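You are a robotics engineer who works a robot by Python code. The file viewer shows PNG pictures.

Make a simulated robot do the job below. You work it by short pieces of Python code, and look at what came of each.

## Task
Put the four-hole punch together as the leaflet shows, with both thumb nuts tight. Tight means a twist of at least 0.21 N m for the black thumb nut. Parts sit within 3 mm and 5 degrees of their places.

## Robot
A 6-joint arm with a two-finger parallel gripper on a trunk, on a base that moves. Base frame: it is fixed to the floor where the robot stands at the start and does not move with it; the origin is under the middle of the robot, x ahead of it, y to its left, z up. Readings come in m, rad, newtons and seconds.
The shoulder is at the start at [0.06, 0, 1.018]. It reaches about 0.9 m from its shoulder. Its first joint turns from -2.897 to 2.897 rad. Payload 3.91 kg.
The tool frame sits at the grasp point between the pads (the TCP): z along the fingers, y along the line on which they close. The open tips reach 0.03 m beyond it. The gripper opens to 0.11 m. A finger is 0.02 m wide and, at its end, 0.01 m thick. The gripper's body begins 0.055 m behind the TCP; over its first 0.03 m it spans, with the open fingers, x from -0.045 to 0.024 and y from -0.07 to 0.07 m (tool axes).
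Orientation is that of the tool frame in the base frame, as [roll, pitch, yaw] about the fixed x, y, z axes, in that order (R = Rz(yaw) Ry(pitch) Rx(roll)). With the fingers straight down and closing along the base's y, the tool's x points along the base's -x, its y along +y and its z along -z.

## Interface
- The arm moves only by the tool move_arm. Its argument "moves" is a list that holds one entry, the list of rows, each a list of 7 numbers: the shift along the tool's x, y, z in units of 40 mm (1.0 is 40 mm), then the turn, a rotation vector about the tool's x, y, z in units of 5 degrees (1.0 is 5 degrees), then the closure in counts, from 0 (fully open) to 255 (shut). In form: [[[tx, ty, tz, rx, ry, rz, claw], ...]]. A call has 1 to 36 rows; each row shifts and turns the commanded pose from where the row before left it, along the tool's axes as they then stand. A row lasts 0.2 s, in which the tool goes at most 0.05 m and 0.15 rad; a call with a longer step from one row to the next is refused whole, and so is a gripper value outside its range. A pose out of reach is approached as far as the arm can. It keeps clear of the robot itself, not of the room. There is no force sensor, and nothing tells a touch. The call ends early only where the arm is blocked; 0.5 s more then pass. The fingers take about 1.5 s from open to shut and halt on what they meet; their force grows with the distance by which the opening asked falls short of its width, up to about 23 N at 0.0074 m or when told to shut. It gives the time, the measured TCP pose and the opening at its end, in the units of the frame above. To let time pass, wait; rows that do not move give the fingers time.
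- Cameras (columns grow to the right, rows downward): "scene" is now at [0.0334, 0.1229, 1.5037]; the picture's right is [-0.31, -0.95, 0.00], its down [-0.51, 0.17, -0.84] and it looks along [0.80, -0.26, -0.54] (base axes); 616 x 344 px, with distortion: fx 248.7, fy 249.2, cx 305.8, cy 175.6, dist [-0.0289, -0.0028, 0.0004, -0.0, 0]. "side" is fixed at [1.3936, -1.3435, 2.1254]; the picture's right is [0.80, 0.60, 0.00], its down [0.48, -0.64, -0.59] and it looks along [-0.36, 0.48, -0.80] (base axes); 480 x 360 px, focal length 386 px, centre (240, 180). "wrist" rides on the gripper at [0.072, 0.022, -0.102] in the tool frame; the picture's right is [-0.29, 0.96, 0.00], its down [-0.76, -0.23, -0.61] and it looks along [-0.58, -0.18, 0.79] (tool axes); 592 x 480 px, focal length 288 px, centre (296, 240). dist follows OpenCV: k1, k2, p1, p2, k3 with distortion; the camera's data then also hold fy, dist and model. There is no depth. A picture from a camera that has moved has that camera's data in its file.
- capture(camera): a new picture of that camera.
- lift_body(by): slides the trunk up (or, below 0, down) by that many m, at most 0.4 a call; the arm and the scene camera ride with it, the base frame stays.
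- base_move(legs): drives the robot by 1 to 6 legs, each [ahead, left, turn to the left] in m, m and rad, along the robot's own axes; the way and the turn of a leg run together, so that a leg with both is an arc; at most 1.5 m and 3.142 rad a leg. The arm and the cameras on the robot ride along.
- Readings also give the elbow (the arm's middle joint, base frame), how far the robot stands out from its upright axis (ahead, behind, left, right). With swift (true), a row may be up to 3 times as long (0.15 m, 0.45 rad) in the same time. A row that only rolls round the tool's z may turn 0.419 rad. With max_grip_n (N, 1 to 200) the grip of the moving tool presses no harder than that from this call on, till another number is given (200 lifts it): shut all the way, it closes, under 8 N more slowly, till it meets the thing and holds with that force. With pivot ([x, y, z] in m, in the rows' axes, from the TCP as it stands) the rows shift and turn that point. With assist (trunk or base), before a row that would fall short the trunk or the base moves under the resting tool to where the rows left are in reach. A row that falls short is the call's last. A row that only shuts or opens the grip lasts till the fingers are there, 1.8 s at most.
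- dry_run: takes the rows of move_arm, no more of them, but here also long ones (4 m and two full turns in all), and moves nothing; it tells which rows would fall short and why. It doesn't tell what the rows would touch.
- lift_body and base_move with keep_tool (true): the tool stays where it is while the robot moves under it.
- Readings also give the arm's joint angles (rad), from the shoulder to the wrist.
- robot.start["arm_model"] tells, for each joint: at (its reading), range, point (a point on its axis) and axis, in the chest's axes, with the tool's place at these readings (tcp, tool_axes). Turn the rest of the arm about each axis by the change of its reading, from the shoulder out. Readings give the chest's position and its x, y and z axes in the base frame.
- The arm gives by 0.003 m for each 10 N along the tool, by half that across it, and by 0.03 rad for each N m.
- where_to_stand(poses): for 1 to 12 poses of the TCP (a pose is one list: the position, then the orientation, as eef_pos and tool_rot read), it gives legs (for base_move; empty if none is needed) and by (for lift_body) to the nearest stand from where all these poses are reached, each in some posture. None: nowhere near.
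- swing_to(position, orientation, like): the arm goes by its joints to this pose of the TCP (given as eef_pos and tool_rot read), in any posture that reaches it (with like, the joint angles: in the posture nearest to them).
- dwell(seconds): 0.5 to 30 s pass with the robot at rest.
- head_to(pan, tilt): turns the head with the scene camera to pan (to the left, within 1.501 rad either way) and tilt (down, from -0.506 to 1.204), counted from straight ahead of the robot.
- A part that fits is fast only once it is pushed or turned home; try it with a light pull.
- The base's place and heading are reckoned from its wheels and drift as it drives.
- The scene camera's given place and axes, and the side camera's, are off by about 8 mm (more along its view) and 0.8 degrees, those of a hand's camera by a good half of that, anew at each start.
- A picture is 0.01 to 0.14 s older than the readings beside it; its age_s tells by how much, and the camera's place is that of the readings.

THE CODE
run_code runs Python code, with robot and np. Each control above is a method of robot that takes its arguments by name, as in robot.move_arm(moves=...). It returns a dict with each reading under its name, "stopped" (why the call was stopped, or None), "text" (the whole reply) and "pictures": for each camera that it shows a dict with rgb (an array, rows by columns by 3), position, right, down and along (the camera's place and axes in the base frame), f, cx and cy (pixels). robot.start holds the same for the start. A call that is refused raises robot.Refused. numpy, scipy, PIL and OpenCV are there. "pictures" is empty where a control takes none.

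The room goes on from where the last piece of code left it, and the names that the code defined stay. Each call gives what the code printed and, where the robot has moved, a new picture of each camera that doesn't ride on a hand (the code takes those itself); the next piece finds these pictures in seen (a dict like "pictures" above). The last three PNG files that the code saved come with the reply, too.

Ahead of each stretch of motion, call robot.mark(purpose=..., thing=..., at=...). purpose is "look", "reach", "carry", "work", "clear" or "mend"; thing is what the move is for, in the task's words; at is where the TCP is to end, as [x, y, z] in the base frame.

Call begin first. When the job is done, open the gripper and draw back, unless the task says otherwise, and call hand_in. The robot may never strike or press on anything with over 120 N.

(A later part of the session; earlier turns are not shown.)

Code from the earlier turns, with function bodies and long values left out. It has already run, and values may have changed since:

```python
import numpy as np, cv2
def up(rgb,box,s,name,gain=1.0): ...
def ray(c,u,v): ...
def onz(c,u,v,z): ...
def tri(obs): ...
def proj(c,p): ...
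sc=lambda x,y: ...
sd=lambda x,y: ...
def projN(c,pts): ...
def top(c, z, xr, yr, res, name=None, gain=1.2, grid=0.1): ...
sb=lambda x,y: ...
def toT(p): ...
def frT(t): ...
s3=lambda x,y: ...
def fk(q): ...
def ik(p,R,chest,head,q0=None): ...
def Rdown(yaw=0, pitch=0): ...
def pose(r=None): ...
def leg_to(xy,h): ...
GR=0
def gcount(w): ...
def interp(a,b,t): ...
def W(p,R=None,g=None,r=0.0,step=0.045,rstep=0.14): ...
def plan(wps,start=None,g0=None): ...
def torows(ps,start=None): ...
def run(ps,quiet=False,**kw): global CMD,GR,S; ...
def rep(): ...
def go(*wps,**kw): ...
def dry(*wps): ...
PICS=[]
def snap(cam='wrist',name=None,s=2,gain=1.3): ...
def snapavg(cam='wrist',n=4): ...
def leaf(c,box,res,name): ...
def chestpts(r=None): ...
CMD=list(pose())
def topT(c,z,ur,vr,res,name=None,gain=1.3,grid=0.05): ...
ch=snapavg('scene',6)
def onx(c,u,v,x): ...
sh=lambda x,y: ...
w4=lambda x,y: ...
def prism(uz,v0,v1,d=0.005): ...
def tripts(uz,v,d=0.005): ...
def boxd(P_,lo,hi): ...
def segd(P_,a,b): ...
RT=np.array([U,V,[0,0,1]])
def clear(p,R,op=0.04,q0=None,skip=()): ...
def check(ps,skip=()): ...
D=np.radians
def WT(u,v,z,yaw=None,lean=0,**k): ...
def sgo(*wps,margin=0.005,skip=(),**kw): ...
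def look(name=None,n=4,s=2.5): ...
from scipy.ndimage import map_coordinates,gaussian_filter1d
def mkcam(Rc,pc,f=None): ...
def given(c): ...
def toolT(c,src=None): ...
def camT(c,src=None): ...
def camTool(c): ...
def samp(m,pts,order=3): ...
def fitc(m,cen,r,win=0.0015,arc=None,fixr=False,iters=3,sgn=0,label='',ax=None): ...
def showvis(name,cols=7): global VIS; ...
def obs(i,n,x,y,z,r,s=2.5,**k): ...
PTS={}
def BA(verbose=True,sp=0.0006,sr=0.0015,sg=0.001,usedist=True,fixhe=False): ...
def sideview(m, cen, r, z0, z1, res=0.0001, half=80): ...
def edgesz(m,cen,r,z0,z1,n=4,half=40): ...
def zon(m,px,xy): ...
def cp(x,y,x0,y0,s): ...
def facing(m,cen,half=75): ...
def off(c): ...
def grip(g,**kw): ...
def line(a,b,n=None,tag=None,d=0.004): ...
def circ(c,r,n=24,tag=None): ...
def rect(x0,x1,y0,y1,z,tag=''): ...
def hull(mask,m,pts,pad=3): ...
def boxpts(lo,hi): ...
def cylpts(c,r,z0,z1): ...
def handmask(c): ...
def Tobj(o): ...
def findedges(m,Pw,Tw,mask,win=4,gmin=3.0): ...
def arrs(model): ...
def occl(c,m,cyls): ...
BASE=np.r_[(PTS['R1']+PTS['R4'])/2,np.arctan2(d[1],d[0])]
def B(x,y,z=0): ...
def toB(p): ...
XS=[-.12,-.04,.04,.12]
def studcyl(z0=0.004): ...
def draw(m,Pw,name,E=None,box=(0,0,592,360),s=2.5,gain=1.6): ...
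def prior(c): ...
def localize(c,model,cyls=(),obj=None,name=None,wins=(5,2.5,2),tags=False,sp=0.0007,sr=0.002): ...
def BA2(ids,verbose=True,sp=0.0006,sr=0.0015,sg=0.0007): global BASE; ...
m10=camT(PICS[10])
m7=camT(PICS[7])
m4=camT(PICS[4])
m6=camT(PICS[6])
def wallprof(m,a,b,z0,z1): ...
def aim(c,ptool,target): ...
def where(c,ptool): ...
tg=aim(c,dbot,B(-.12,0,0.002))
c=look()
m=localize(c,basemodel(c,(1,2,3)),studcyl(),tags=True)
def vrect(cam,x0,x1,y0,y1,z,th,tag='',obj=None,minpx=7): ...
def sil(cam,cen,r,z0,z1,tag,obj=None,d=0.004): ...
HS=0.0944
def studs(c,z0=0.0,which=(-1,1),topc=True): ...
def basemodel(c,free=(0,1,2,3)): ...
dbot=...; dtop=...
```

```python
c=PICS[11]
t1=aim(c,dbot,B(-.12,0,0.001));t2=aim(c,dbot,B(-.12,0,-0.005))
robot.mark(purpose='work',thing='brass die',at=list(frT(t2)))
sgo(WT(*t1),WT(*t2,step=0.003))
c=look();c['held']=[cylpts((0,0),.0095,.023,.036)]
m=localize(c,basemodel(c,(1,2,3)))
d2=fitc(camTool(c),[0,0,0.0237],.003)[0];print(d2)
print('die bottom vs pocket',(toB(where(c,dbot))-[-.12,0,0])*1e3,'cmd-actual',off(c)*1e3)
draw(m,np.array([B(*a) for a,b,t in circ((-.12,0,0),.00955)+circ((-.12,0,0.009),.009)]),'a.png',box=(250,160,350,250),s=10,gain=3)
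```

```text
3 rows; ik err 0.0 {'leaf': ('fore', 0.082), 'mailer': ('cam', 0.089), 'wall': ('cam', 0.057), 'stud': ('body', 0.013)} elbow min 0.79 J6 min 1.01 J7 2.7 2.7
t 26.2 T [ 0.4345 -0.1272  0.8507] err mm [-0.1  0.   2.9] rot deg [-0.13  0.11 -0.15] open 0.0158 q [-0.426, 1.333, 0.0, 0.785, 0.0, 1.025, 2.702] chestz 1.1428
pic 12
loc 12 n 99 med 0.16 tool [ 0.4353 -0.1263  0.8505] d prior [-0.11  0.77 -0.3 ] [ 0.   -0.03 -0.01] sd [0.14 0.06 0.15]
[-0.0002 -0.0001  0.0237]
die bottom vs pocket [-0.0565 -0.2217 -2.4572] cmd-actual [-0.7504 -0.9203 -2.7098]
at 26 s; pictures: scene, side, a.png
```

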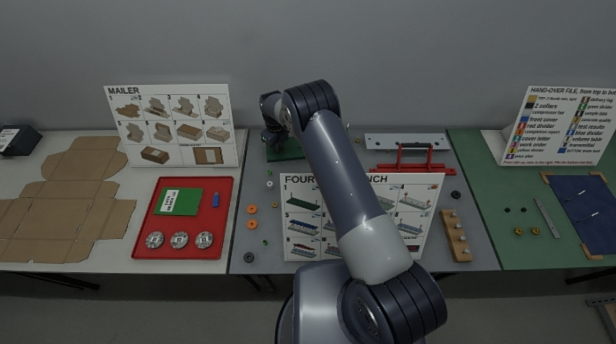

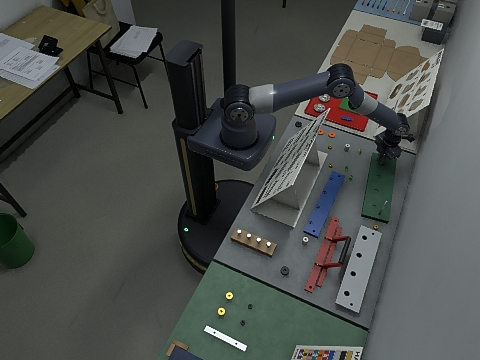

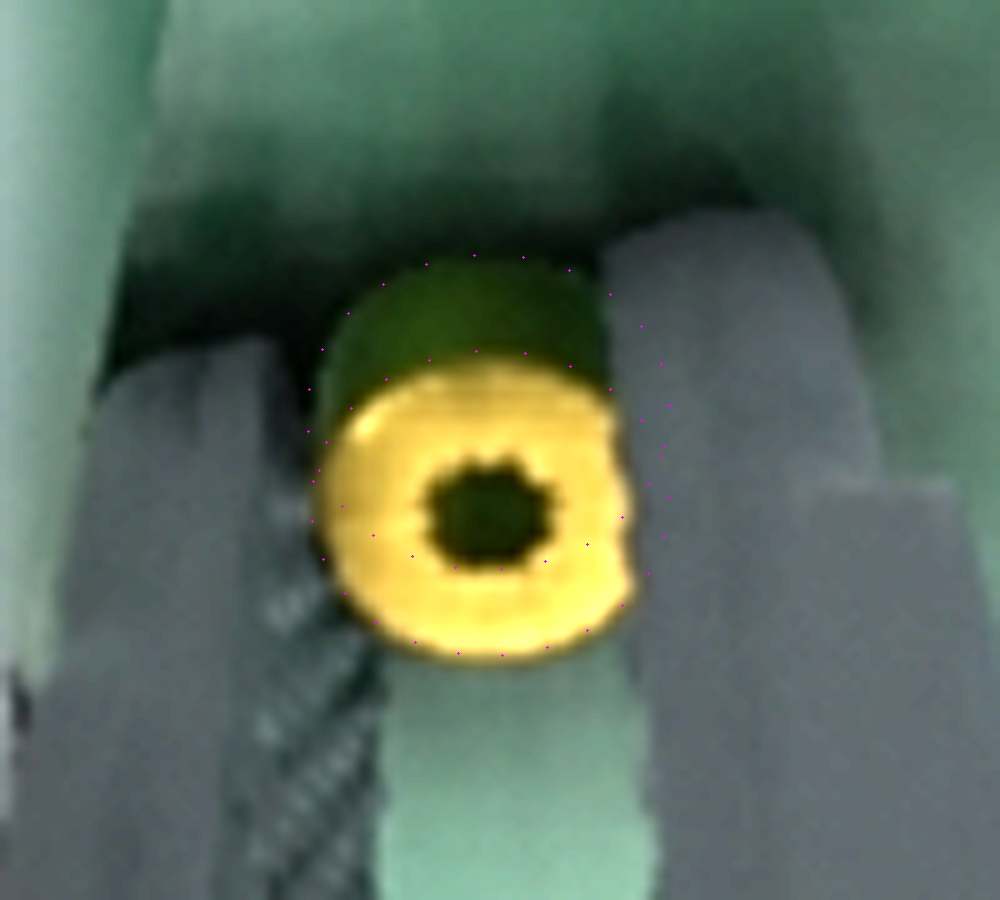

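```python
t0=toT(CMD[0])
sgo(WT(t0[0],t0[1],t0[2]-0.0035,step=0.002))
c=look();c['held']=[cylpts((0,0),.0095,.023,.036)];m=localize(c,basemodel(c,(1,2,3)));print('pressed',(toB(where(c,dbot))-[-.12,0,0])*1e3,fitc(camTool(c),[0,0,0.0237],.003)[0])
sgo(WT(t0[0],t0[1],t0[2]+0.0042,step=0.004))
c=look();c['held']=[cylpts((0,0),.0095,.023,.036)];m=localize(c,basemodel(c,(1,2,3)));print('pulled',(toB(where(c,dbot))-[-.12,0,0])*1e3,fitc(camTool(c),[0,0,0.0237],.003)[0],off(c)*1e3)
VIS=[]
```

```text
2 rows; ik err 0.0 {'leaf': ('fore', 0.079), 'mailer': ('cam', 0.091), 'wall': ('cam', 0.057), 'stud': ('body', 0.013)} elbow min 0.78 J6 min 1.01 J7 2.7 2.7
t 26.9 T [ 0.4346 -0.1271  0.8503] err mm [0.1 0.1 6. ] rot deg [ 0.01 -0.11 -0.15] open 0.0158 q [-0.426, 1.335, 0.0, 0.784, 0.0, 1.021, 2.702] chestz 1.1419
pic 13
loc 13 n 93 med 0.11 tool [ 0.4354 -0.1262  0.8501] d prior [ 0.96  0.72 -0.49] [ 0.04 -0.02  0.01] sd [0.13 0.05 0.14]
pressed [-0.1584 -0.0551 -2.8198] [-0.0005 -0.0002  0.0237]
2 rows; ik err 0.0 {'leaf': ('fore', 0.081), 'mailer': ('cam', 0.09), 'wall': ('cam', 0.057), 'stud': ('body', 0.013)} elbow min 0.79 J6 min 1.02 J7 2.7 2.7
t 27.5 T [ 0.4363 -0.1267  0.851 ] err mm [ 1.8  0.5 -1. ] rot deg [-0.09 -0.05 -0.15] open 0.0158 q [-0.426, 1.333, 0.0, 0.784, 0.0, 1.025, 2.702] chestz 1.141
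pic 14
loc 14 n 96 med 0.13 tool [ 0.4365 -0.1262  0.8503] d prior [ 0.82  0.59 -0.42] [ 0.01 -0.02  0.01] sd [0.14 0.06 0.15]
pulled [-0.0494  1.0205 -2.6013] [-0.0005 -0.0002  0.0237] [-1.9531 -1.069   1.6341]
at 28 s; pictures: scene, side
```

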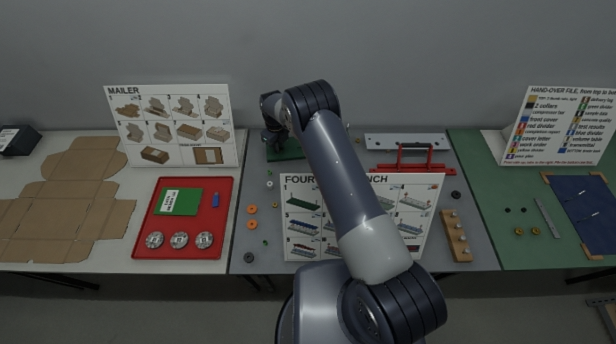

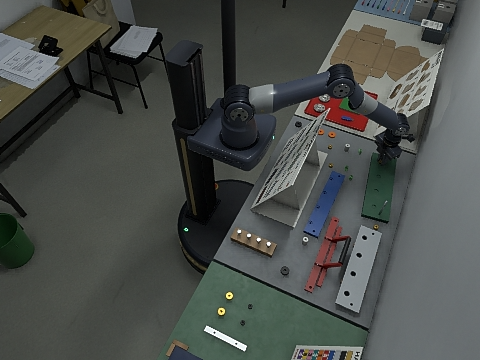

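```python
# scene camera correction from known points
chT=dict(ch);chT.update(position=toT(ch['position']),right=RT@ch['right'],down=RT@ch['down'],along=RT@ch['along'])
def sp_(x,y,z):return onz(chT,150+(x+.5)/5-.5,80+(y+.5)/5-.5,z)
print(sp_(497,509,.811)-PTS['B1'],sp_(598,518,.8295)-PTS['W1'],sp_(508,644,.805)-PTS['O1'])
dsc=PTS['O1']-sp_(508,644,.805)
print('B2',sp_(623,622,.811)+dsc,'spring',sp_(574,812,.81)+dsc,'nut',sp_(494,885,.811)+dsc,'O2',sp_(508,720,.805)+dsc)
m4=camT(PICS[4]);B3=fitc(m4,onz(m4,857/2.5-.3,120/2.5-.3,.8107),.0088)[0];B4=fitc(m4,onz(m4,647/2.5-.3,591/2.5-.3,.8107),.0088)[0];print(B3,B4)
B2=sp_(623,622,.811)+dsc;VIS=[]
def gp(top,yaw,lean,zt=0.0237):
    R=Rdown(D(yaw),D(lean));return frT(top)-R@np.array([0,0,zt]),R
for n,b in(('B2',B2),('B3',B3),('B4',B4)):
    res=[]
    for yaw in range(-180,180,15):
        for lean in(-15,-8,0,8,15):
            p,R=gp(b,yaw,lean);q,e,o=clear(p,R,0.036,np.array([0,1.2,0,1.2,0,.8,np.clip(-D(yaw),-2.5,2.5)]))
            if e<1e-4:
                k=min(o,key=lambda k:o[k][1]);res.append((o[k][1],yaw,lean,k,o[k][0],round(q[6],2),round(q[5],2)))
    for L in(0,8,15):print(n,L,[(a,b_,c_,d_[:2]+':'+e_,float(f_),float(g_)) for a,b_,c_,d_,e_,f_,g_ in sorted([r for r in res if abs(r[2])==L],reverse=True)[:9]])
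```

```text
[0.0031 0.0061 0.0011] [ 0.0051  0.0064 -0.    ] [ 0.0057  0.008  -0.0001]
B2 [ 0.2042 -0.1279  0.8111] spring [ 0.0705 -0.1062  0.8101] nut [ 0.0239 -0.061   0.8111] O2 [ 0.1342 -0.0553  0.8051]
[ 0.2443 -0.2278  0.8107] [ 0.5008 -0.443   0.8107]
B2 0 [(-0.012, 165, 0, 'le:fore', -2.22, 0.46), (-0.012, 150, 0, 'le:fore', -1.96, 0.46), (-0.012, 135, 0, 'le:fore', -1.7, 0.46), (-0.012, 120, 0, 'le:fore', -1.44, 0.46), (-0.012, 105, 0, 'le:fore', -1.18, 0.46), (-0.012, 90, 0, 'le:fore', -0.91, 0.46), (-0.012, 75, 0, 'le:fore', -0.65, 0.46), (-0.012, 60, 0, 'le:fore', -0.39, 0.46), (-0.012, 45, 0, 'le:fore', -0.13, 0.46)]
B2 8 [(0.013, 90, -8, 'le:fore', -0.7, 0.6), (0.013, 75, -8, 'le:fore', -0.5, 0.64), (0.013, -90, 8, 'le:fore', 2.44, 0.6), (0.013, -105, 8, 'le:fore', 2.65, 0.64), (0.012, 105, -8, 'le:fore', -0.9, 0.56), (0.012, -75, 8, 'le:fore', 2.24, 0.56), (0.012, -120, 8, 'le:fore', 2.85, 0.66), (0.01, 120, -8, 'le:f', -1.11, 0.51), (0.01, 60, -8, 'le:cam', -0.3, 0.66)]
B2 15 [(0.023, 90, -15, 'le:f', -0.58, 0.74), (0.023, -90, 15, 'le:f', 2.56, 0.74), (0.019, 75, -15, 'le:f', -0.42, 0.8), (0.019, -105, 15, 'le:f', 2.72, 0.8), (0.016, 105, -15, 'le:f', -0.74, 0.67), (0.016, -75, 15, 'le:f', 2.4, 0.67), (0.013, 60, -15, 'le:f', -0.25, 0.83), (0.013, -120, 15, 'le:f', 2.89, 0.83), (0.01, 120, -15, 'le:f', -0.9, 0.59)]
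B3 0 [(0.011, 0, 0, 'le:fore', 0.4, 0.42), (0.011, -15, 0, 'le:f', 0.66, 0.42), (0.004, 15, 0, 'le:cam', 0.13, 0.42), (0.003, -30, 0, 'le:body2', 0.92, 0.42), (0.0, 165, 0, 'le:body', -2.48, 0.42), (0.0, 150, 0, 'le:body', -2.22, 0.42), (0.0, 135, 0, 'le:body', -1.96, 0.42), (0.0, 120, 0, 'le:body', -1.7, 0.42), (0.0, 105, 0, 'le:body', -1.44, 0.42)]
B3 8 [(0.018, 0, -8, 'le:f', 0.29, 0.62), (0.01, -15, -8, 'le:f', 0.49, 0.6), (0.009, 15, -8, 'le:cam', 0.1, 0.63), (0.007, 165, 8, 'le:body', -2.65, 0.6), (0.005, -30, -8, 'le:f', 0.69, 0.56), (0.002, -45, -8, 'le:f', 0.89, 0.52), (0.002, -135, 8, 'le:f', 2.85, 0.62), (0.001, -120, 8, 'le:f', 2.66, 0.6), (0.0, 150, 8, 'le:body', -2.46, 0.56)]
B3 15 [(0.017, 0, -15, 'le:f', 0.25, 0.79), (0.01, 165, 15, 'le:f', -2.73, 0.76), (0.01, 15, -15, 'le:f', 0.08, 0.81), (0.01, -15, -15, 'le:f', 0.41, 0.76), (0.005, 150, 15, 'le:f', -2.57, 0.7), (0.005, -30, -15, 'le:f', 0.57, 0.7), (0.003, -45, -15, 'le:f', 0.72, 0.64), (0.002, 30, -15, 'le:cam', -0.08, 0.81), (0.002, -135, 15, 'le:f', 2.9, 0.79)]
B4 0 [(0.021, -90, 0, 'st:body2', 1.48, 1.05), (0.017, -105, 0, 'wa:body2', 1.74, 1.05), (0.013, -75, 0, 'wa:body2', 1.21, 1.05), (0.009, -45, 0, 'wa:body2', 0.69, 1.05), (0.009, -60, 0, 'wa:body2', 0.95, 1.05), (0.003, 105, 0, 'st:body', -1.93, 1.05), (0.003, 90, 0, 'st:body', -1.67, 1.05), (0.002, -30, 0, 'st:body', 0.43, 1.05), (0.001, 75, 0, 'st:body', -1.4, 1.05)]
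B4 8 [(0.022, -90, -8, 'wa:body2', 1.35, 1.09), (0.021, -105, -8, 'wa:body2', 1.6, 1.02), (0.015, 90, 8, 'st:body', -1.79, 1.09), (0.012, 105, 8, 'wa:body2', -2.04, 1.15), (0.012, 75, 8, 'st:body', -1.54, 1.02), (0.01, -120, -8, 'wa:cam', 1.86, 0.96), (0.008, -75, -8, 'wa:body2', 1.11, 1.15), (0.007, 60, 8, 'st:body', -1.28, 0.96), (0.006, 120, 8, 'wa:body2', -2.28, 1.21)]
B4 15 [(0.025, -105, -15, 'wa:body2', 1.48, 1.02), (0.022, 90, 15, 'wa:body2', -1.89, 1.14), (0.022, -90, -15, 'wa:body2', 1.26, 1.14), (0.02, 75, 15, 'wa:body2', -1.66, 1.02), (0.02, -120, -15, 'wa:cam', 1.72, 0.9), (0.017, 60, 15, 'st:body', -1.42, 0.9), (0.015, -135, -15, 'wa:cam', 1.98, 0.79), (0.013, -150, -15, 'wa:cam', 2.28, 0.69), (0.009, 45, 15, 'st:body', -1.16, 0.79)]
at 28 s; pictures: none, as the robot has not moved
```

```python
def here():return toT(CMD[0])
def WP(p,R=None,**k):return W(frT(p),R,**k)
def gpT(top,yaw,lean,zt):
    p,R=gp(top,yaw,lean,zt);return toT(p),R
UP=np.array([0,0,1.])
h=here()
robot.mark(purpose='clear',thing='brass die',at=list(frT(h+0.06*UP)))
run([(frT(h-0.0028*UP),CMD[1],255.),(frT(h-0.0028*UP),CMD[1],gcount(0.032))],quiet=True)
p,R=gpT(B2,-90,12,0.0243)
robot.mark(purpose='reach',thing='brass die',at=list(frT(p)))
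sgo(WP(h+0.065*UP,r=0.03,step=0.035),WP(p+[0.04,0.015,0.07],R,r=0.04),WP(p+0.028*UP,step=0.025))
c=look('a.png');m=camT(c)
f_=fitc(m,B2*[1,1,0]+.8107*UP,.0088,win=.004,label='B2');print(f_);f_=fitc(m,f_[0],.003,label='B2');print(f_)
showvis('b.png')
```

```text
10 rows; ik err 0.0 {'leaf': ('body2', 0.022), 'mailer': ('cam', 0.072), 'wall': ('cam', 0.057), 'stud': ('body', 0.017)} elbow min 0.8 J6 min 0.73 J7 2.44 2.7
t 31.4 T [ 0.2036 -0.1218  0.8616] err mm [-0.7  1.1 -1.3] rot deg [-0.    0.15 -0.25] open 0.032 q [-0.74, 1.009, 0.0, 1.557, -0.227, 0.735, 2.498] chestz 1.1424
pic 15
(array([ 0.2065, -0.1254,  0.8107]), np.float64(0.008834696759292097), array([299.7656, 173.7942]), 0.06484043508026391)
(array([ 0.2066, -0.1255,  0.8107]), np.float64(0.003033501481783303), array([299.9027, 173.8835]), 0.04874471036805819)
at 31 s; pictures: scene, side, a.png, b.png
```

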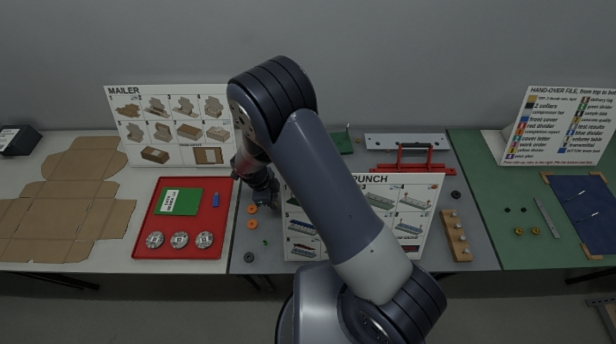

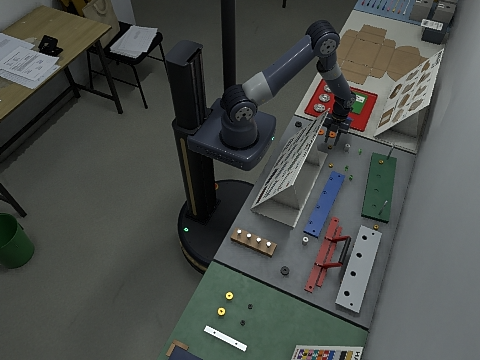

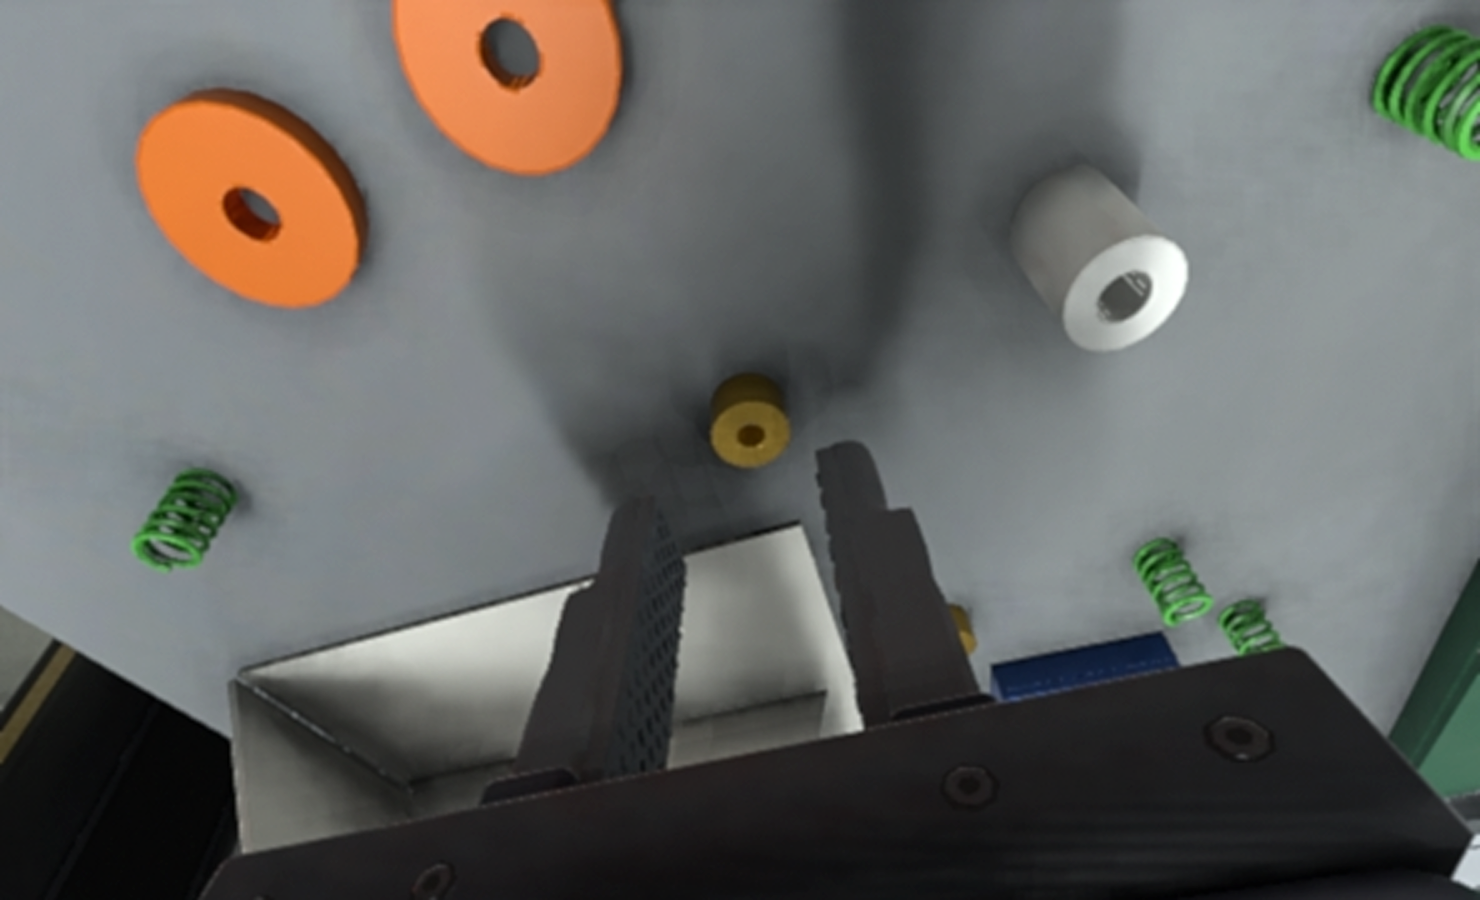

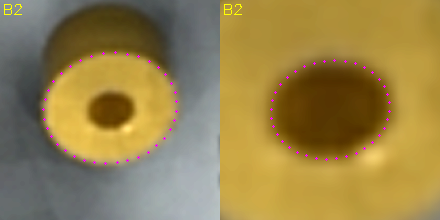

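```python
def setprior(c):c['ref']=prior(c);return camT(c)
ZD=0.8107
def die_pick(c,est,zt,force=18):
    m=setprior(c);b=fitc(m,[est[0],est[1],ZD],.0088,win=.003,label='die')[0];b=fitc(m,b,.003,label='die')[0]
    tg=aim(c,[0,0,zt],b);print('die at',b)
    sgo(WP(tg,step=0.012));grip(255,max_grip_n=force)
    c=look();m=setprior(c);b=fitc(m,b,.003,label='held')[0];p,R=toolT(c)
    top_=R.T@(b-p);ax=R.T@UP;print('in hand',top_,ax)
    return top_,ax
def heldpts(top_,ax,r,h):
    e1=np.cross(ax,[0,1,0]);e1/=np.linalg.norm(e1);e2=np.cross(ax,e1)
    return [[top_+r*(np.cos(a)*e1+np.sin(a)*e2)-ax*z for a in np.arange(12)*np.pi/6 for z in(0,h)]]
def refit(c,top_,ax,r,**k):
    e1=np.cross(ax,[0,1,0]);e1/=np.linalg.norm(e1);e2=np.cross(ax,e1)
    return fitc(camTool(c),top_,r,ax=(e1,e2),label='hand',**k)[0]
def diemodel(c,done,skip):
    M=basemodel(c,[k for k in range(4) if k not in done and k!=skip])
    return M
def die_hover(k,done):
    global dtop
    c=look();c['held']=heldpts(dtop,dax,.0095,.012);m=localize(c,diemodel(c,done,k),[cylpts(B(XS[j],0),.0095,BASE[2],BASE[2]+.009) for j in done])
    dtop=refit(c,dtop,dax,.003);db=dtop-dax*.012
    print('die bottom vs pocket',(toB(where(c,db))-[XS[k],0,0])*1e3,'top in hand',dtop);return c,db
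sdie=f_[0]
dtop,dax=die_pick(PICS[15],sdie,0.0243)
h=here();R=CMD[1];db=dtop-dax*.012
tg=B(XS[1],0,0.004)-RT@R@db+[-.001,-.001,0]
robot.mark(purpose='carry',thing='brass die',at=list(frT(tg)))
sgo(WP([h[0]+0.005,h[1]+.003,0.895],r=0.03,step=0.035),WP([0.33,-0.14,0.905],r=0.06),WP(tg+0.04*UP,r=0.025),WP(tg,step=0.018))
c,db=die_hover(1,[0])
up(c['rgb'],(0,0,592,360),2.5,'a.png',1.5);showvis('b.png')
```

```text
die at [ 0.2067 -0.1256  0.8107]
3 rows; ik err 0.0 {'leaf': ('body2', 0.025), 'mailer': ('cam', 0.169), 'wall': ('body2', 0.316), 'stud': ('body2', 0.183)} elbow min 1.53 J6 min 0.69 J7 2.5 2.51
t 32.4 T [ 0.2081 -0.1209  0.8337] err mm [ 0.8  0.8 -1.8] rot deg [-0.    0.15 -0.25] open 0.032 q [-0.735, 1.082, 0.0, 1.522, -0.239, 0.696, 2.506] chestz 1.1424
t 33.4 T [ 0.208  -0.1206  0.8342] err mm [ 0.7  1.2 -1.3] rot deg [-0.23  0.1  -0.13] open 0.017 q [-0.735, 1.082, 0.0, 1.518, -0.239, 0.702, 2.508] chestz 1.1424
pic 16
in hand [-0.      0.0001  0.0246] [-0.2111 -0.0024 -0.9775]
10 rows; ik err 0.0 {'leaf': ('body2', 0.024), 'mailer': ('cam', 0.089), 'wall': ('body2', 0.078), 'stud': ('cam', 0.017)} elbow min 0.81 J6 min 0.72 J7 2.05 2.5
t 36.6 T [ 0.4443 -0.2014  0.8555] err mm [-0.7  0.2 -1.8] rot deg [-0.25  0.21 -0.16] open 0.017 q [-0.374, 1.323, 0.0, 0.806, -0.22, 1.105, 2.058] chestz 1.1427
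pic 17
loc 17 n 78 med 0.09 tool [ 0.4448 -0.2012  0.8552] d prior [ 0.85  0.12 -0.22] [-0.08 -0.04  0.03] sd [0.15 0.69 0.11]
die bottom vs pocket [ 0.5831 -1.4348  1.9554] top in hand [0.     0.0002 0.0246]
at 37 s; pictures: scene, side, a.png, b.png
```

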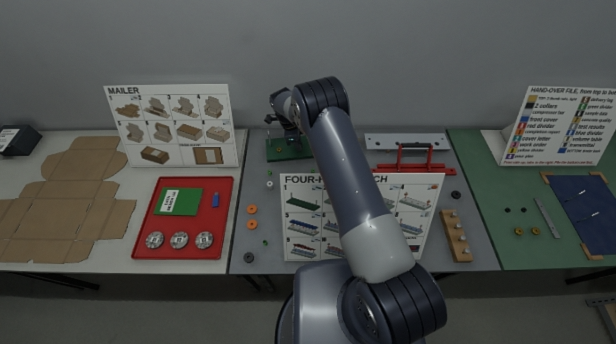

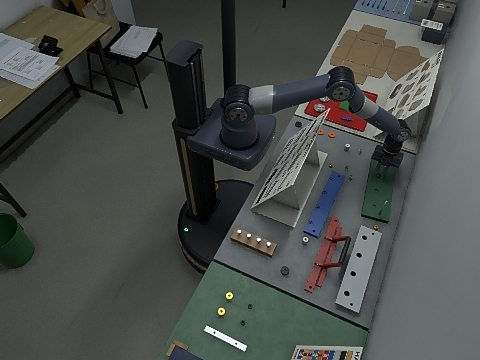

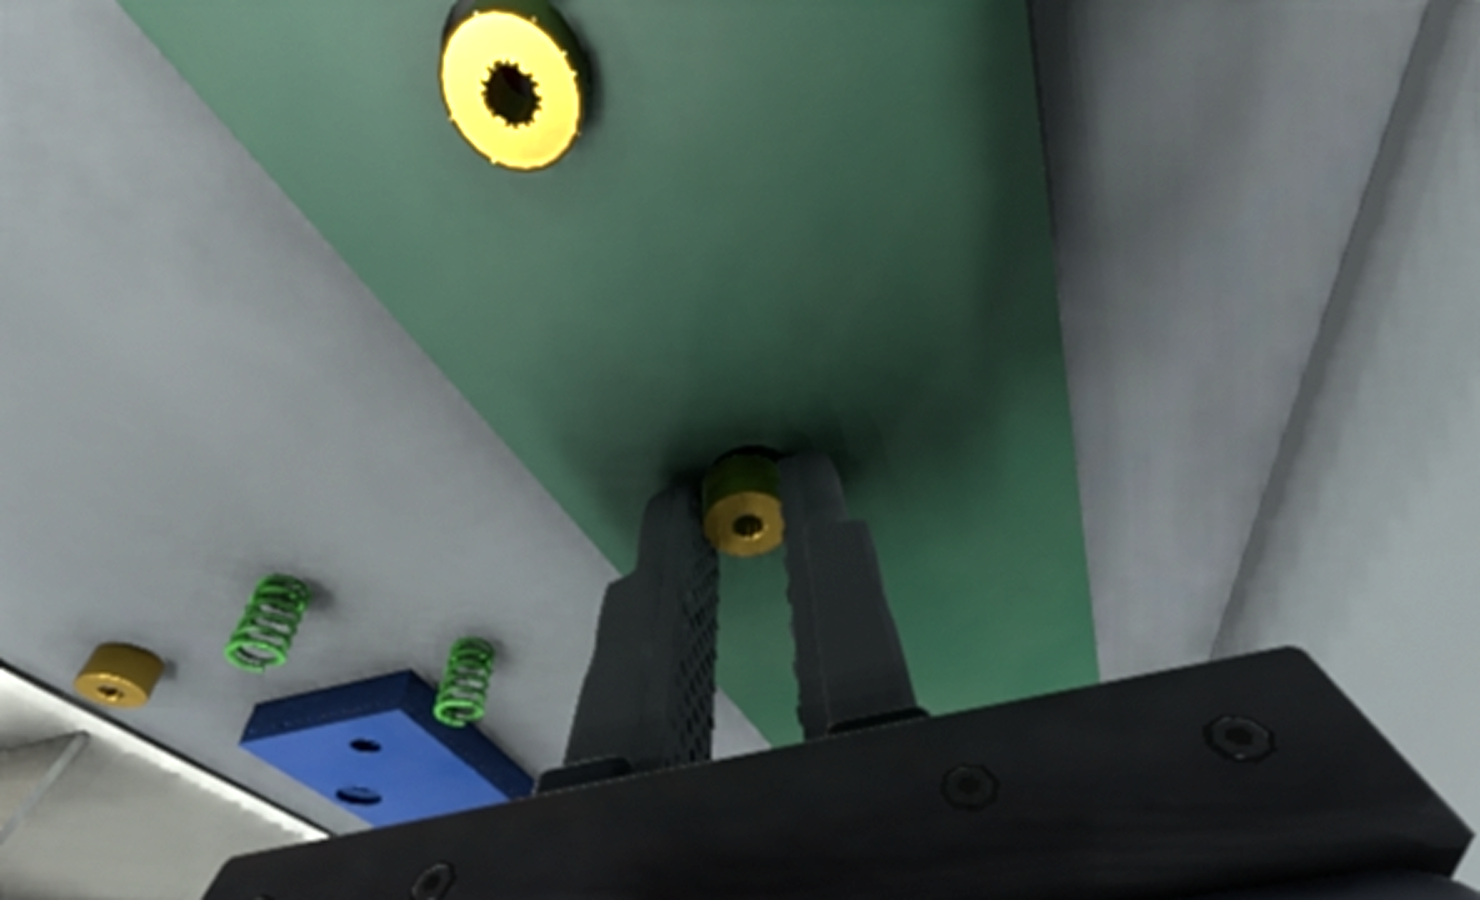

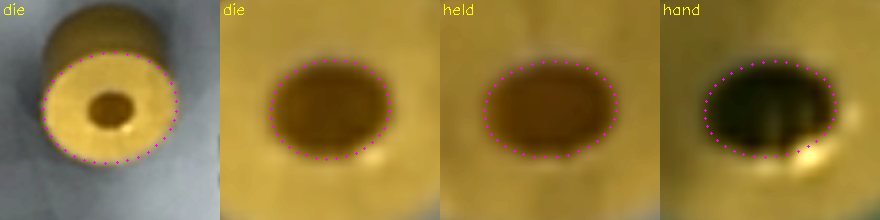

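```python
def land(names):
    rr=dict(bH1=.0047,bP1=.008,bP2=.008,bP3=.008,rH1=.0045);M=[]
    for n in names:M+=circ(toB(PTS[n]),rr[n],tag=n)
    return M
c=PICS[17];c['held']=heldpts(dtop,dax,.008,.010)
m=localize(c,diemodel(c,[0],1)+land(['bH1','bP1']),tags=True)
print((toB(where(c,db))-[XS[1],0,0])*1e3)
print('die1',(toB(fitc(m,B(-.12,0,.009),.0088)[0])-[-.12,0,0])*1e3)
f_=fitc(m,B(-.04,0,0),.00955,arc=facing(m,B(-.04,0,0),50),fixr=True,sgn=1,win=.0012);print('rim',(toB(f_[0])-[-.04,0,0])*1e3,f_[3])
draw(m,np.array([B(*a) for a,b,t in circ((-.04,0,0),.00955,48)]),'a.png',box=(250,160,350,250),s=10,gain=3);showvis('b.png')
```

```text
loc 17 n 125 med 0.15 tool [ 0.4446 -0.2005  0.8551] d prior [ 0.67  0.89 -0.27] [-0.05 -0.1   0.04] sd [0.09 0.3  0.1 ]
{np.str_('B'): (43, 0.03), np.str_('F'): (34, 0.06), np.str_('bH1'): (24, 0.25), np.str_('bP1'): (24, 0.6)}
[-0.2249 -1.4631  1.8994]
die1 [0.9637 0.5016 9.    ]
rim [ 0.5821 -0.0396  0.    ] 0.043364671230078346
at 37 s; pictures: a.png, b.png
```

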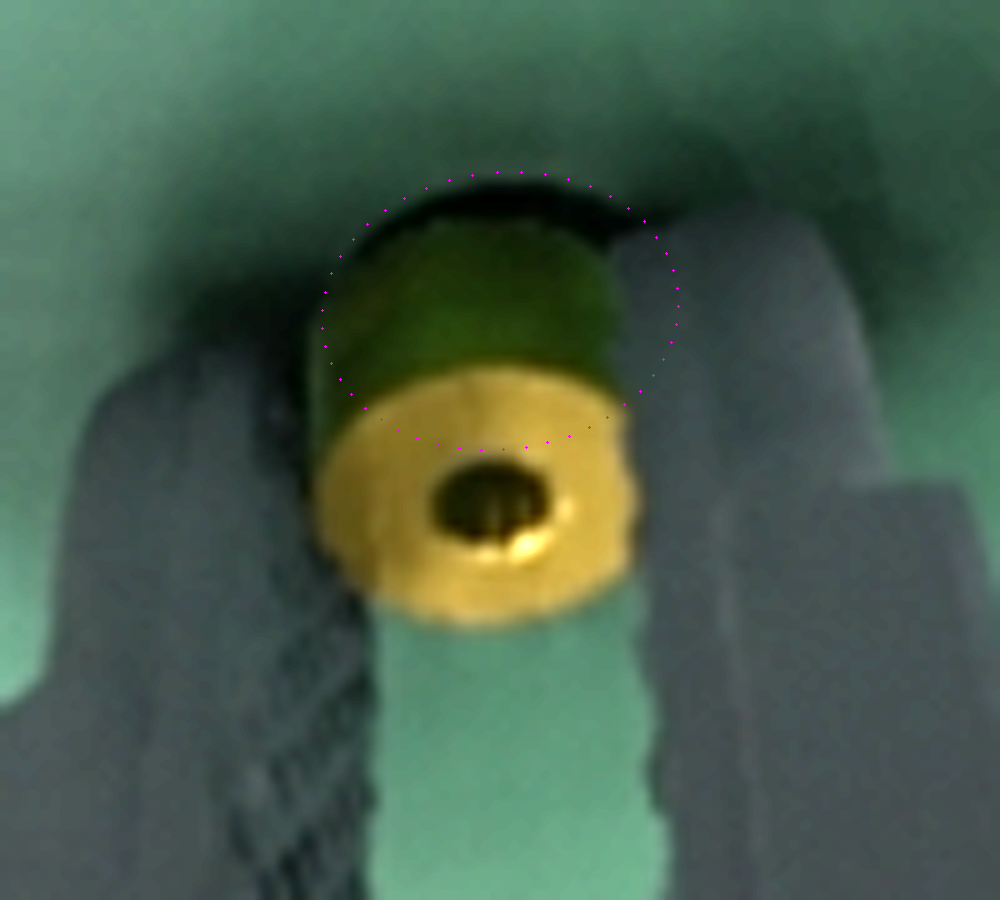

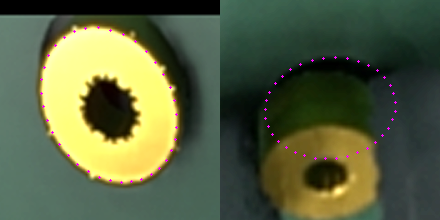

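```python
def die_seat(c,db,k,dx=0,dy=0,done=()):
    t1=aim(c,db,B(XS[k]+dx,dy,0.001));t2=aim(c,db,B(XS[k]+dx,dy,-0.003));t3=t2-0.0035*UP
    robot.mark(purpose='work',thing='brass die',at=list(frT(t2)))
    sgo(WP(t1),WP(t2,step=0.003),WP(t3))
    c=look();c['held']=heldpts(dtop,dax,.0095,.012);m=localize(c,diemodel(c,done,k),[cylpts(B(XS[j],0),.0095,BASE[2],BASE[2]+.009) for j in done])
    print('die bottom vs pocket',(toB(where(c,db))-[XS[k],0,0])*1e3,'top in hand',refit(c,dtop,dax,.003),'cmd-act',off(c)*1e3)
    draw(m,np.array([B(*a) for a,b,t in circ((XS[k],0,0),.00955,48)+circ((XS[k],0,0.009),.009)]),'a.png',box=(250,160,350,250),s=8,gain=3)
    return c
c=die_seat(c,db,1,0.0005,0,[0]);VIS=[]
```

```text
4 rows; ik err 0.0 {'leaf': ('fore', 0.086), 'mailer': ('cam', 0.101), 'wall': ('body2', 0.076), 'stud': ('cam', 0.01)} elbow min 0.79 J6 min 1.09 J7 2.05 2.05
t 37.6 T [ 0.4464 -0.2007  0.8529] err mm [-0.2  1.4  4. ] rot deg [-0.23  0.1  -0.19] open 0.017 q [-0.372, 1.339, 0.0, 0.787, -0.22, 1.107, 2.056] chestz 1.1432
pic 18
loc 18 n 72 med 0.07 tool [ 0.4471 -0.2009  0.8512] d prior [ 0.69  0.1  -1.78] [-0.07 -0.04  0.02] sd [0.15 0.69 0.11]
die bottom vs pocket [ 0.4953  0.9641 -2.0386] top in hand [0.     0.0002 0.0246] cmd-act [-0.5499 -1.247  -2.337 ]
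at 38 s; pictures: scene, side, a.png
```

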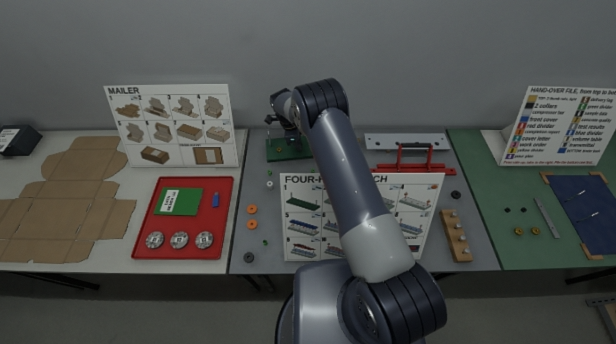

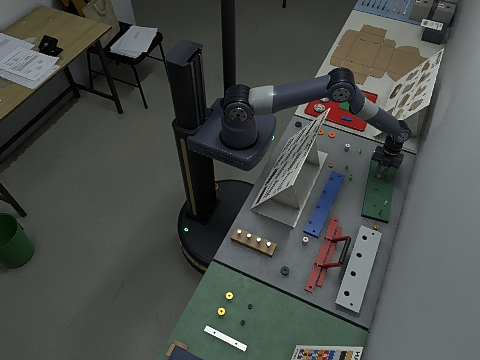

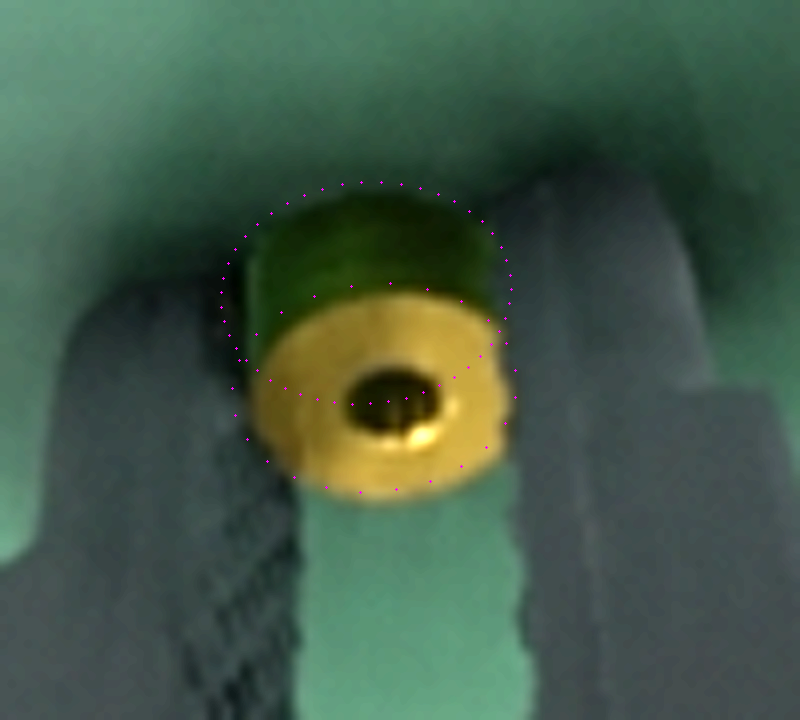

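```python
def release(w,back=0.003):
    h=here()+back*UP;run([(frT(h),CMD[1],GR),(frT(h),CMD[1],gcount(w))],quiet=True)
h=here()
robot.mark(purpose='clear',thing='brass die',at=list(frT(h+0.04*UP)))
release(0.032,0.002)
p,R=gpT(B4,-90,0,0.024)
robot.mark(purpose='reach',thing='brass die',at=list(frT(p)))
sgo(WP([h[0],h[1]-0.005,0.895],r=0.025,step=0.03),WP([0.44,-0.425,0.90],R,r=0.04),WP(p+[-0.001,-0.002,0.05],r=0.015),WP(p+[-0.001,-0.001,0.028],step=0.02))
c=look('a.png');m=setprior(c)
f_=fitc(m,B4,.0088,win=.004,label='B4');print(f_)
showvis('b.png')
```

```text
10 rows; ik err 0.0 {'leaf': ('fore', 0.095), 'mailer': ('cam', 0.102), 'wall': ('body2', 0.023), 'stud': ('f', 0.023)} elbow min 0.72 J6 min 0.94 J7 1.47 2.05
t 41.3 T [ 0.5004 -0.4434  0.861 ] err mm [ 0.6  0.6 -1.7] rot deg [-0.3   0.03 -0.05] open 0.0319 q [0.096, 1.344, 0.0, 0.721, -0.005, 1.077, 1.482] chestz 1.1407
pic 19
(array([ 0.501 , -0.4445,  0.8107]), np.float64(0.008634355046783925), array([299.1427, 186.8601]), 0.07747138745989512)
at 41 s; pictures: scene, side, a.png, b.png
```

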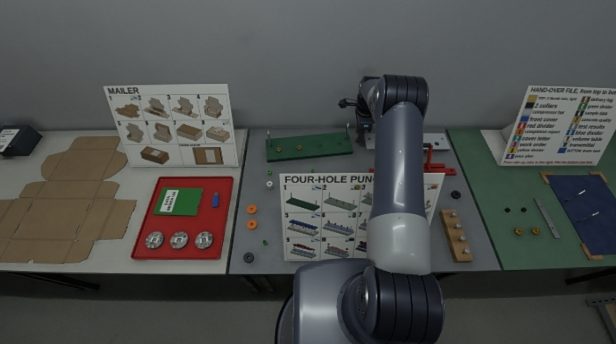

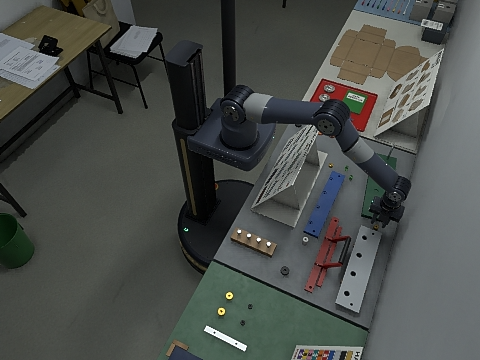

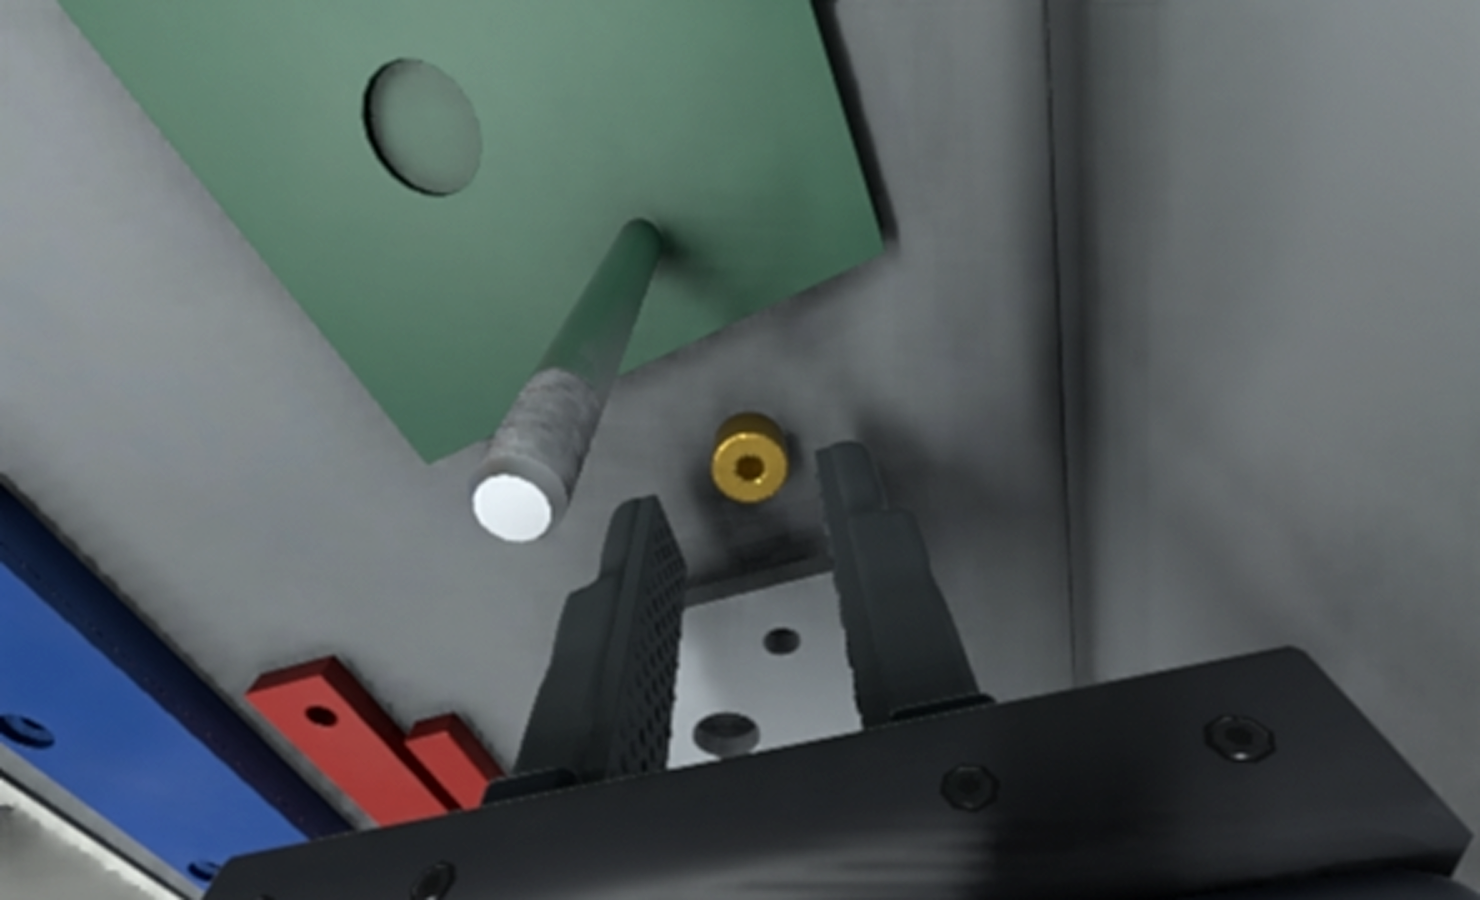

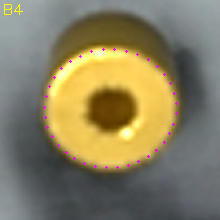

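```python
c=PICS[19];m=localize(c,basemodel(c,(2,3)),tags=True)
b=fitc(m,B4,.0088,win=.003)[0];b=fitc(m,b,.003)[0];print(b)
sgo(WP(aim(c,[0,0,0.024],b)+0.0008*UP,step=0.012));grip(255,max_grip_n=18)
c=look();m=localize(c,basemodel(c,(3,)),tags=True);b=fitc(m,b,.003,label='held')[0];p,R=toolT(c);dtop=R.T@(b-p);dax=R.T@UP;print('in hand',dtop,dax)
h=here();R=CMD[1];db=dtop-dax*.012
tg=B(XS[2],0,0.005)-RT@R@db+[-.0005,-.0015,0]
robot.mark(purpose='carry',thing='brass die',at=list(frT(tg)))
sgo(WP([h[0],h[1]-0.001,0.885],r=0.02,step=0.03),WP([0.44,-0.425,0.90],r=0.04),WP(tg+0.035*UP,r=0.025),WP(tg,step=0.018))
c,db=die_hover(2,[0,1]);m=camT(c)
print('die2',(toB(fitc(m,B(-.04,0,.009),.0088)[0])-[-.04,0,0])*1e3)
f_=fitc(m,B(.04,0,0),.00955,arc=facing(m,B(.04,0,0),50),fixr=True,sgn=1,win=.0015);print('rim',(toB(f_[0])-[.04,0,0])*1e3,f_[3])
up(c['rgb'],(0,0,592,360),2.5,'a.png',1.5);showvis('b.png')
```

```text
loc 19 n 130 med 0.19 tool [ 0.5015 -0.4424  0.8613] d prior [ 0.89  1.07 -0.12] [0.03 0.01 0.01] sd [0.09 0.06 0.14]
{np.str_('B'): (9, -0.0), np.str_('F'): (21, -0.04), np.str_('R'): (24, 0.0), np.str_('R4'): (24, -0.46), np.str_('S1a'): (18, 0.37), np.str_('S1b'): (18, 0.21), np.str_('St1'): (16, 0.05)}
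[ 0.5022 -0.4433  0.8107]
3 rows; ik err 0.0 {'leaf': ('upper', 0.092), 'mailer': ('cam', 0.369), 'wall': ('body2', 0.023), 'stud': ('body2', 0.023)} elbow min 0.7 J6 min 1.05 J7 1.48 1.48
t 42.4 T [ 0.502  -0.4424  0.8367] err mm [ 1.5  2.5 -0.2] rot deg [-0.32  0.15 -0.05] open 0.0319 q [0.096, 1.396, 0.0, 0.693, -0.005, 1.052, 1.482] chestz 1.1407
t 43.3 T [ 0.5017 -0.4427  0.837 ] err mm [1.2 2.1 0.1] rot deg [0.07 0.22 0.07] open 0.0163 q [0.098, 1.398, 0.0, 0.691, 0.002, 1.058, 1.475] chestz 1.1407
pic 20
loc 20 n 123 med 0.2 tool [ 0.5021 -0.4426  0.8366] d prior [ 0.99  0.43 -0.64] [-0.01 -0.04 -0.  ] sd [0.09 0.05 0.1 ]
{np.str_('B'): (9, -0.04), np.str_('F'): (18, -0.05), np.str_('R'): (21, 0.05), np.str_('R4'): (24, -0.36), np.str_('S1a'): (18, 0.28), np.str_('S1b'): (17, 0.27), np.str_('St1'): (16, -0.04)}
in hand [-0.0002 -0.      0.0259] [ 0.0019 -0.0038 -1.    ]
9 rows; ik err 0.0 {'leaf': ('upper', 0.1), 'mailer': ('cam', 0.207), 'wall': ('body2', 0.023), 'stud': ('body', 0.026)} elbow min 0.71 J6 min 0.95 J7 1.48 1.74
t 45.5 T [ 0.4562 -0.2845  0.8595] err mm [-0.3  1.7 -0.7] rot deg [-0.13  0.36  0.01] open 0.0162 q [-0.164, 1.255, 0.0, 0.934, 0.003, 0.956, 1.737] chestz 1.1407
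pic 21
loc 21 n 66 med 0.22 tool [ 0.4581 -0.2843  0.8589] d prior [ 1.51  0.21 -0.32] [ 0.02 -0.04 -0.05] sd [0.16 0.69 0.17]
die bottom vs pocket [-0.0682  0.9208  3.7508] top in hand [-0.0005  0.      0.0259]
die2 [1.7185 0.5957 9.    ]
rim [ 0.5319 -0.2437  0.    ] 0.0615000593811605
at 46 s; pictures: scene, side, a.png, b.png
```

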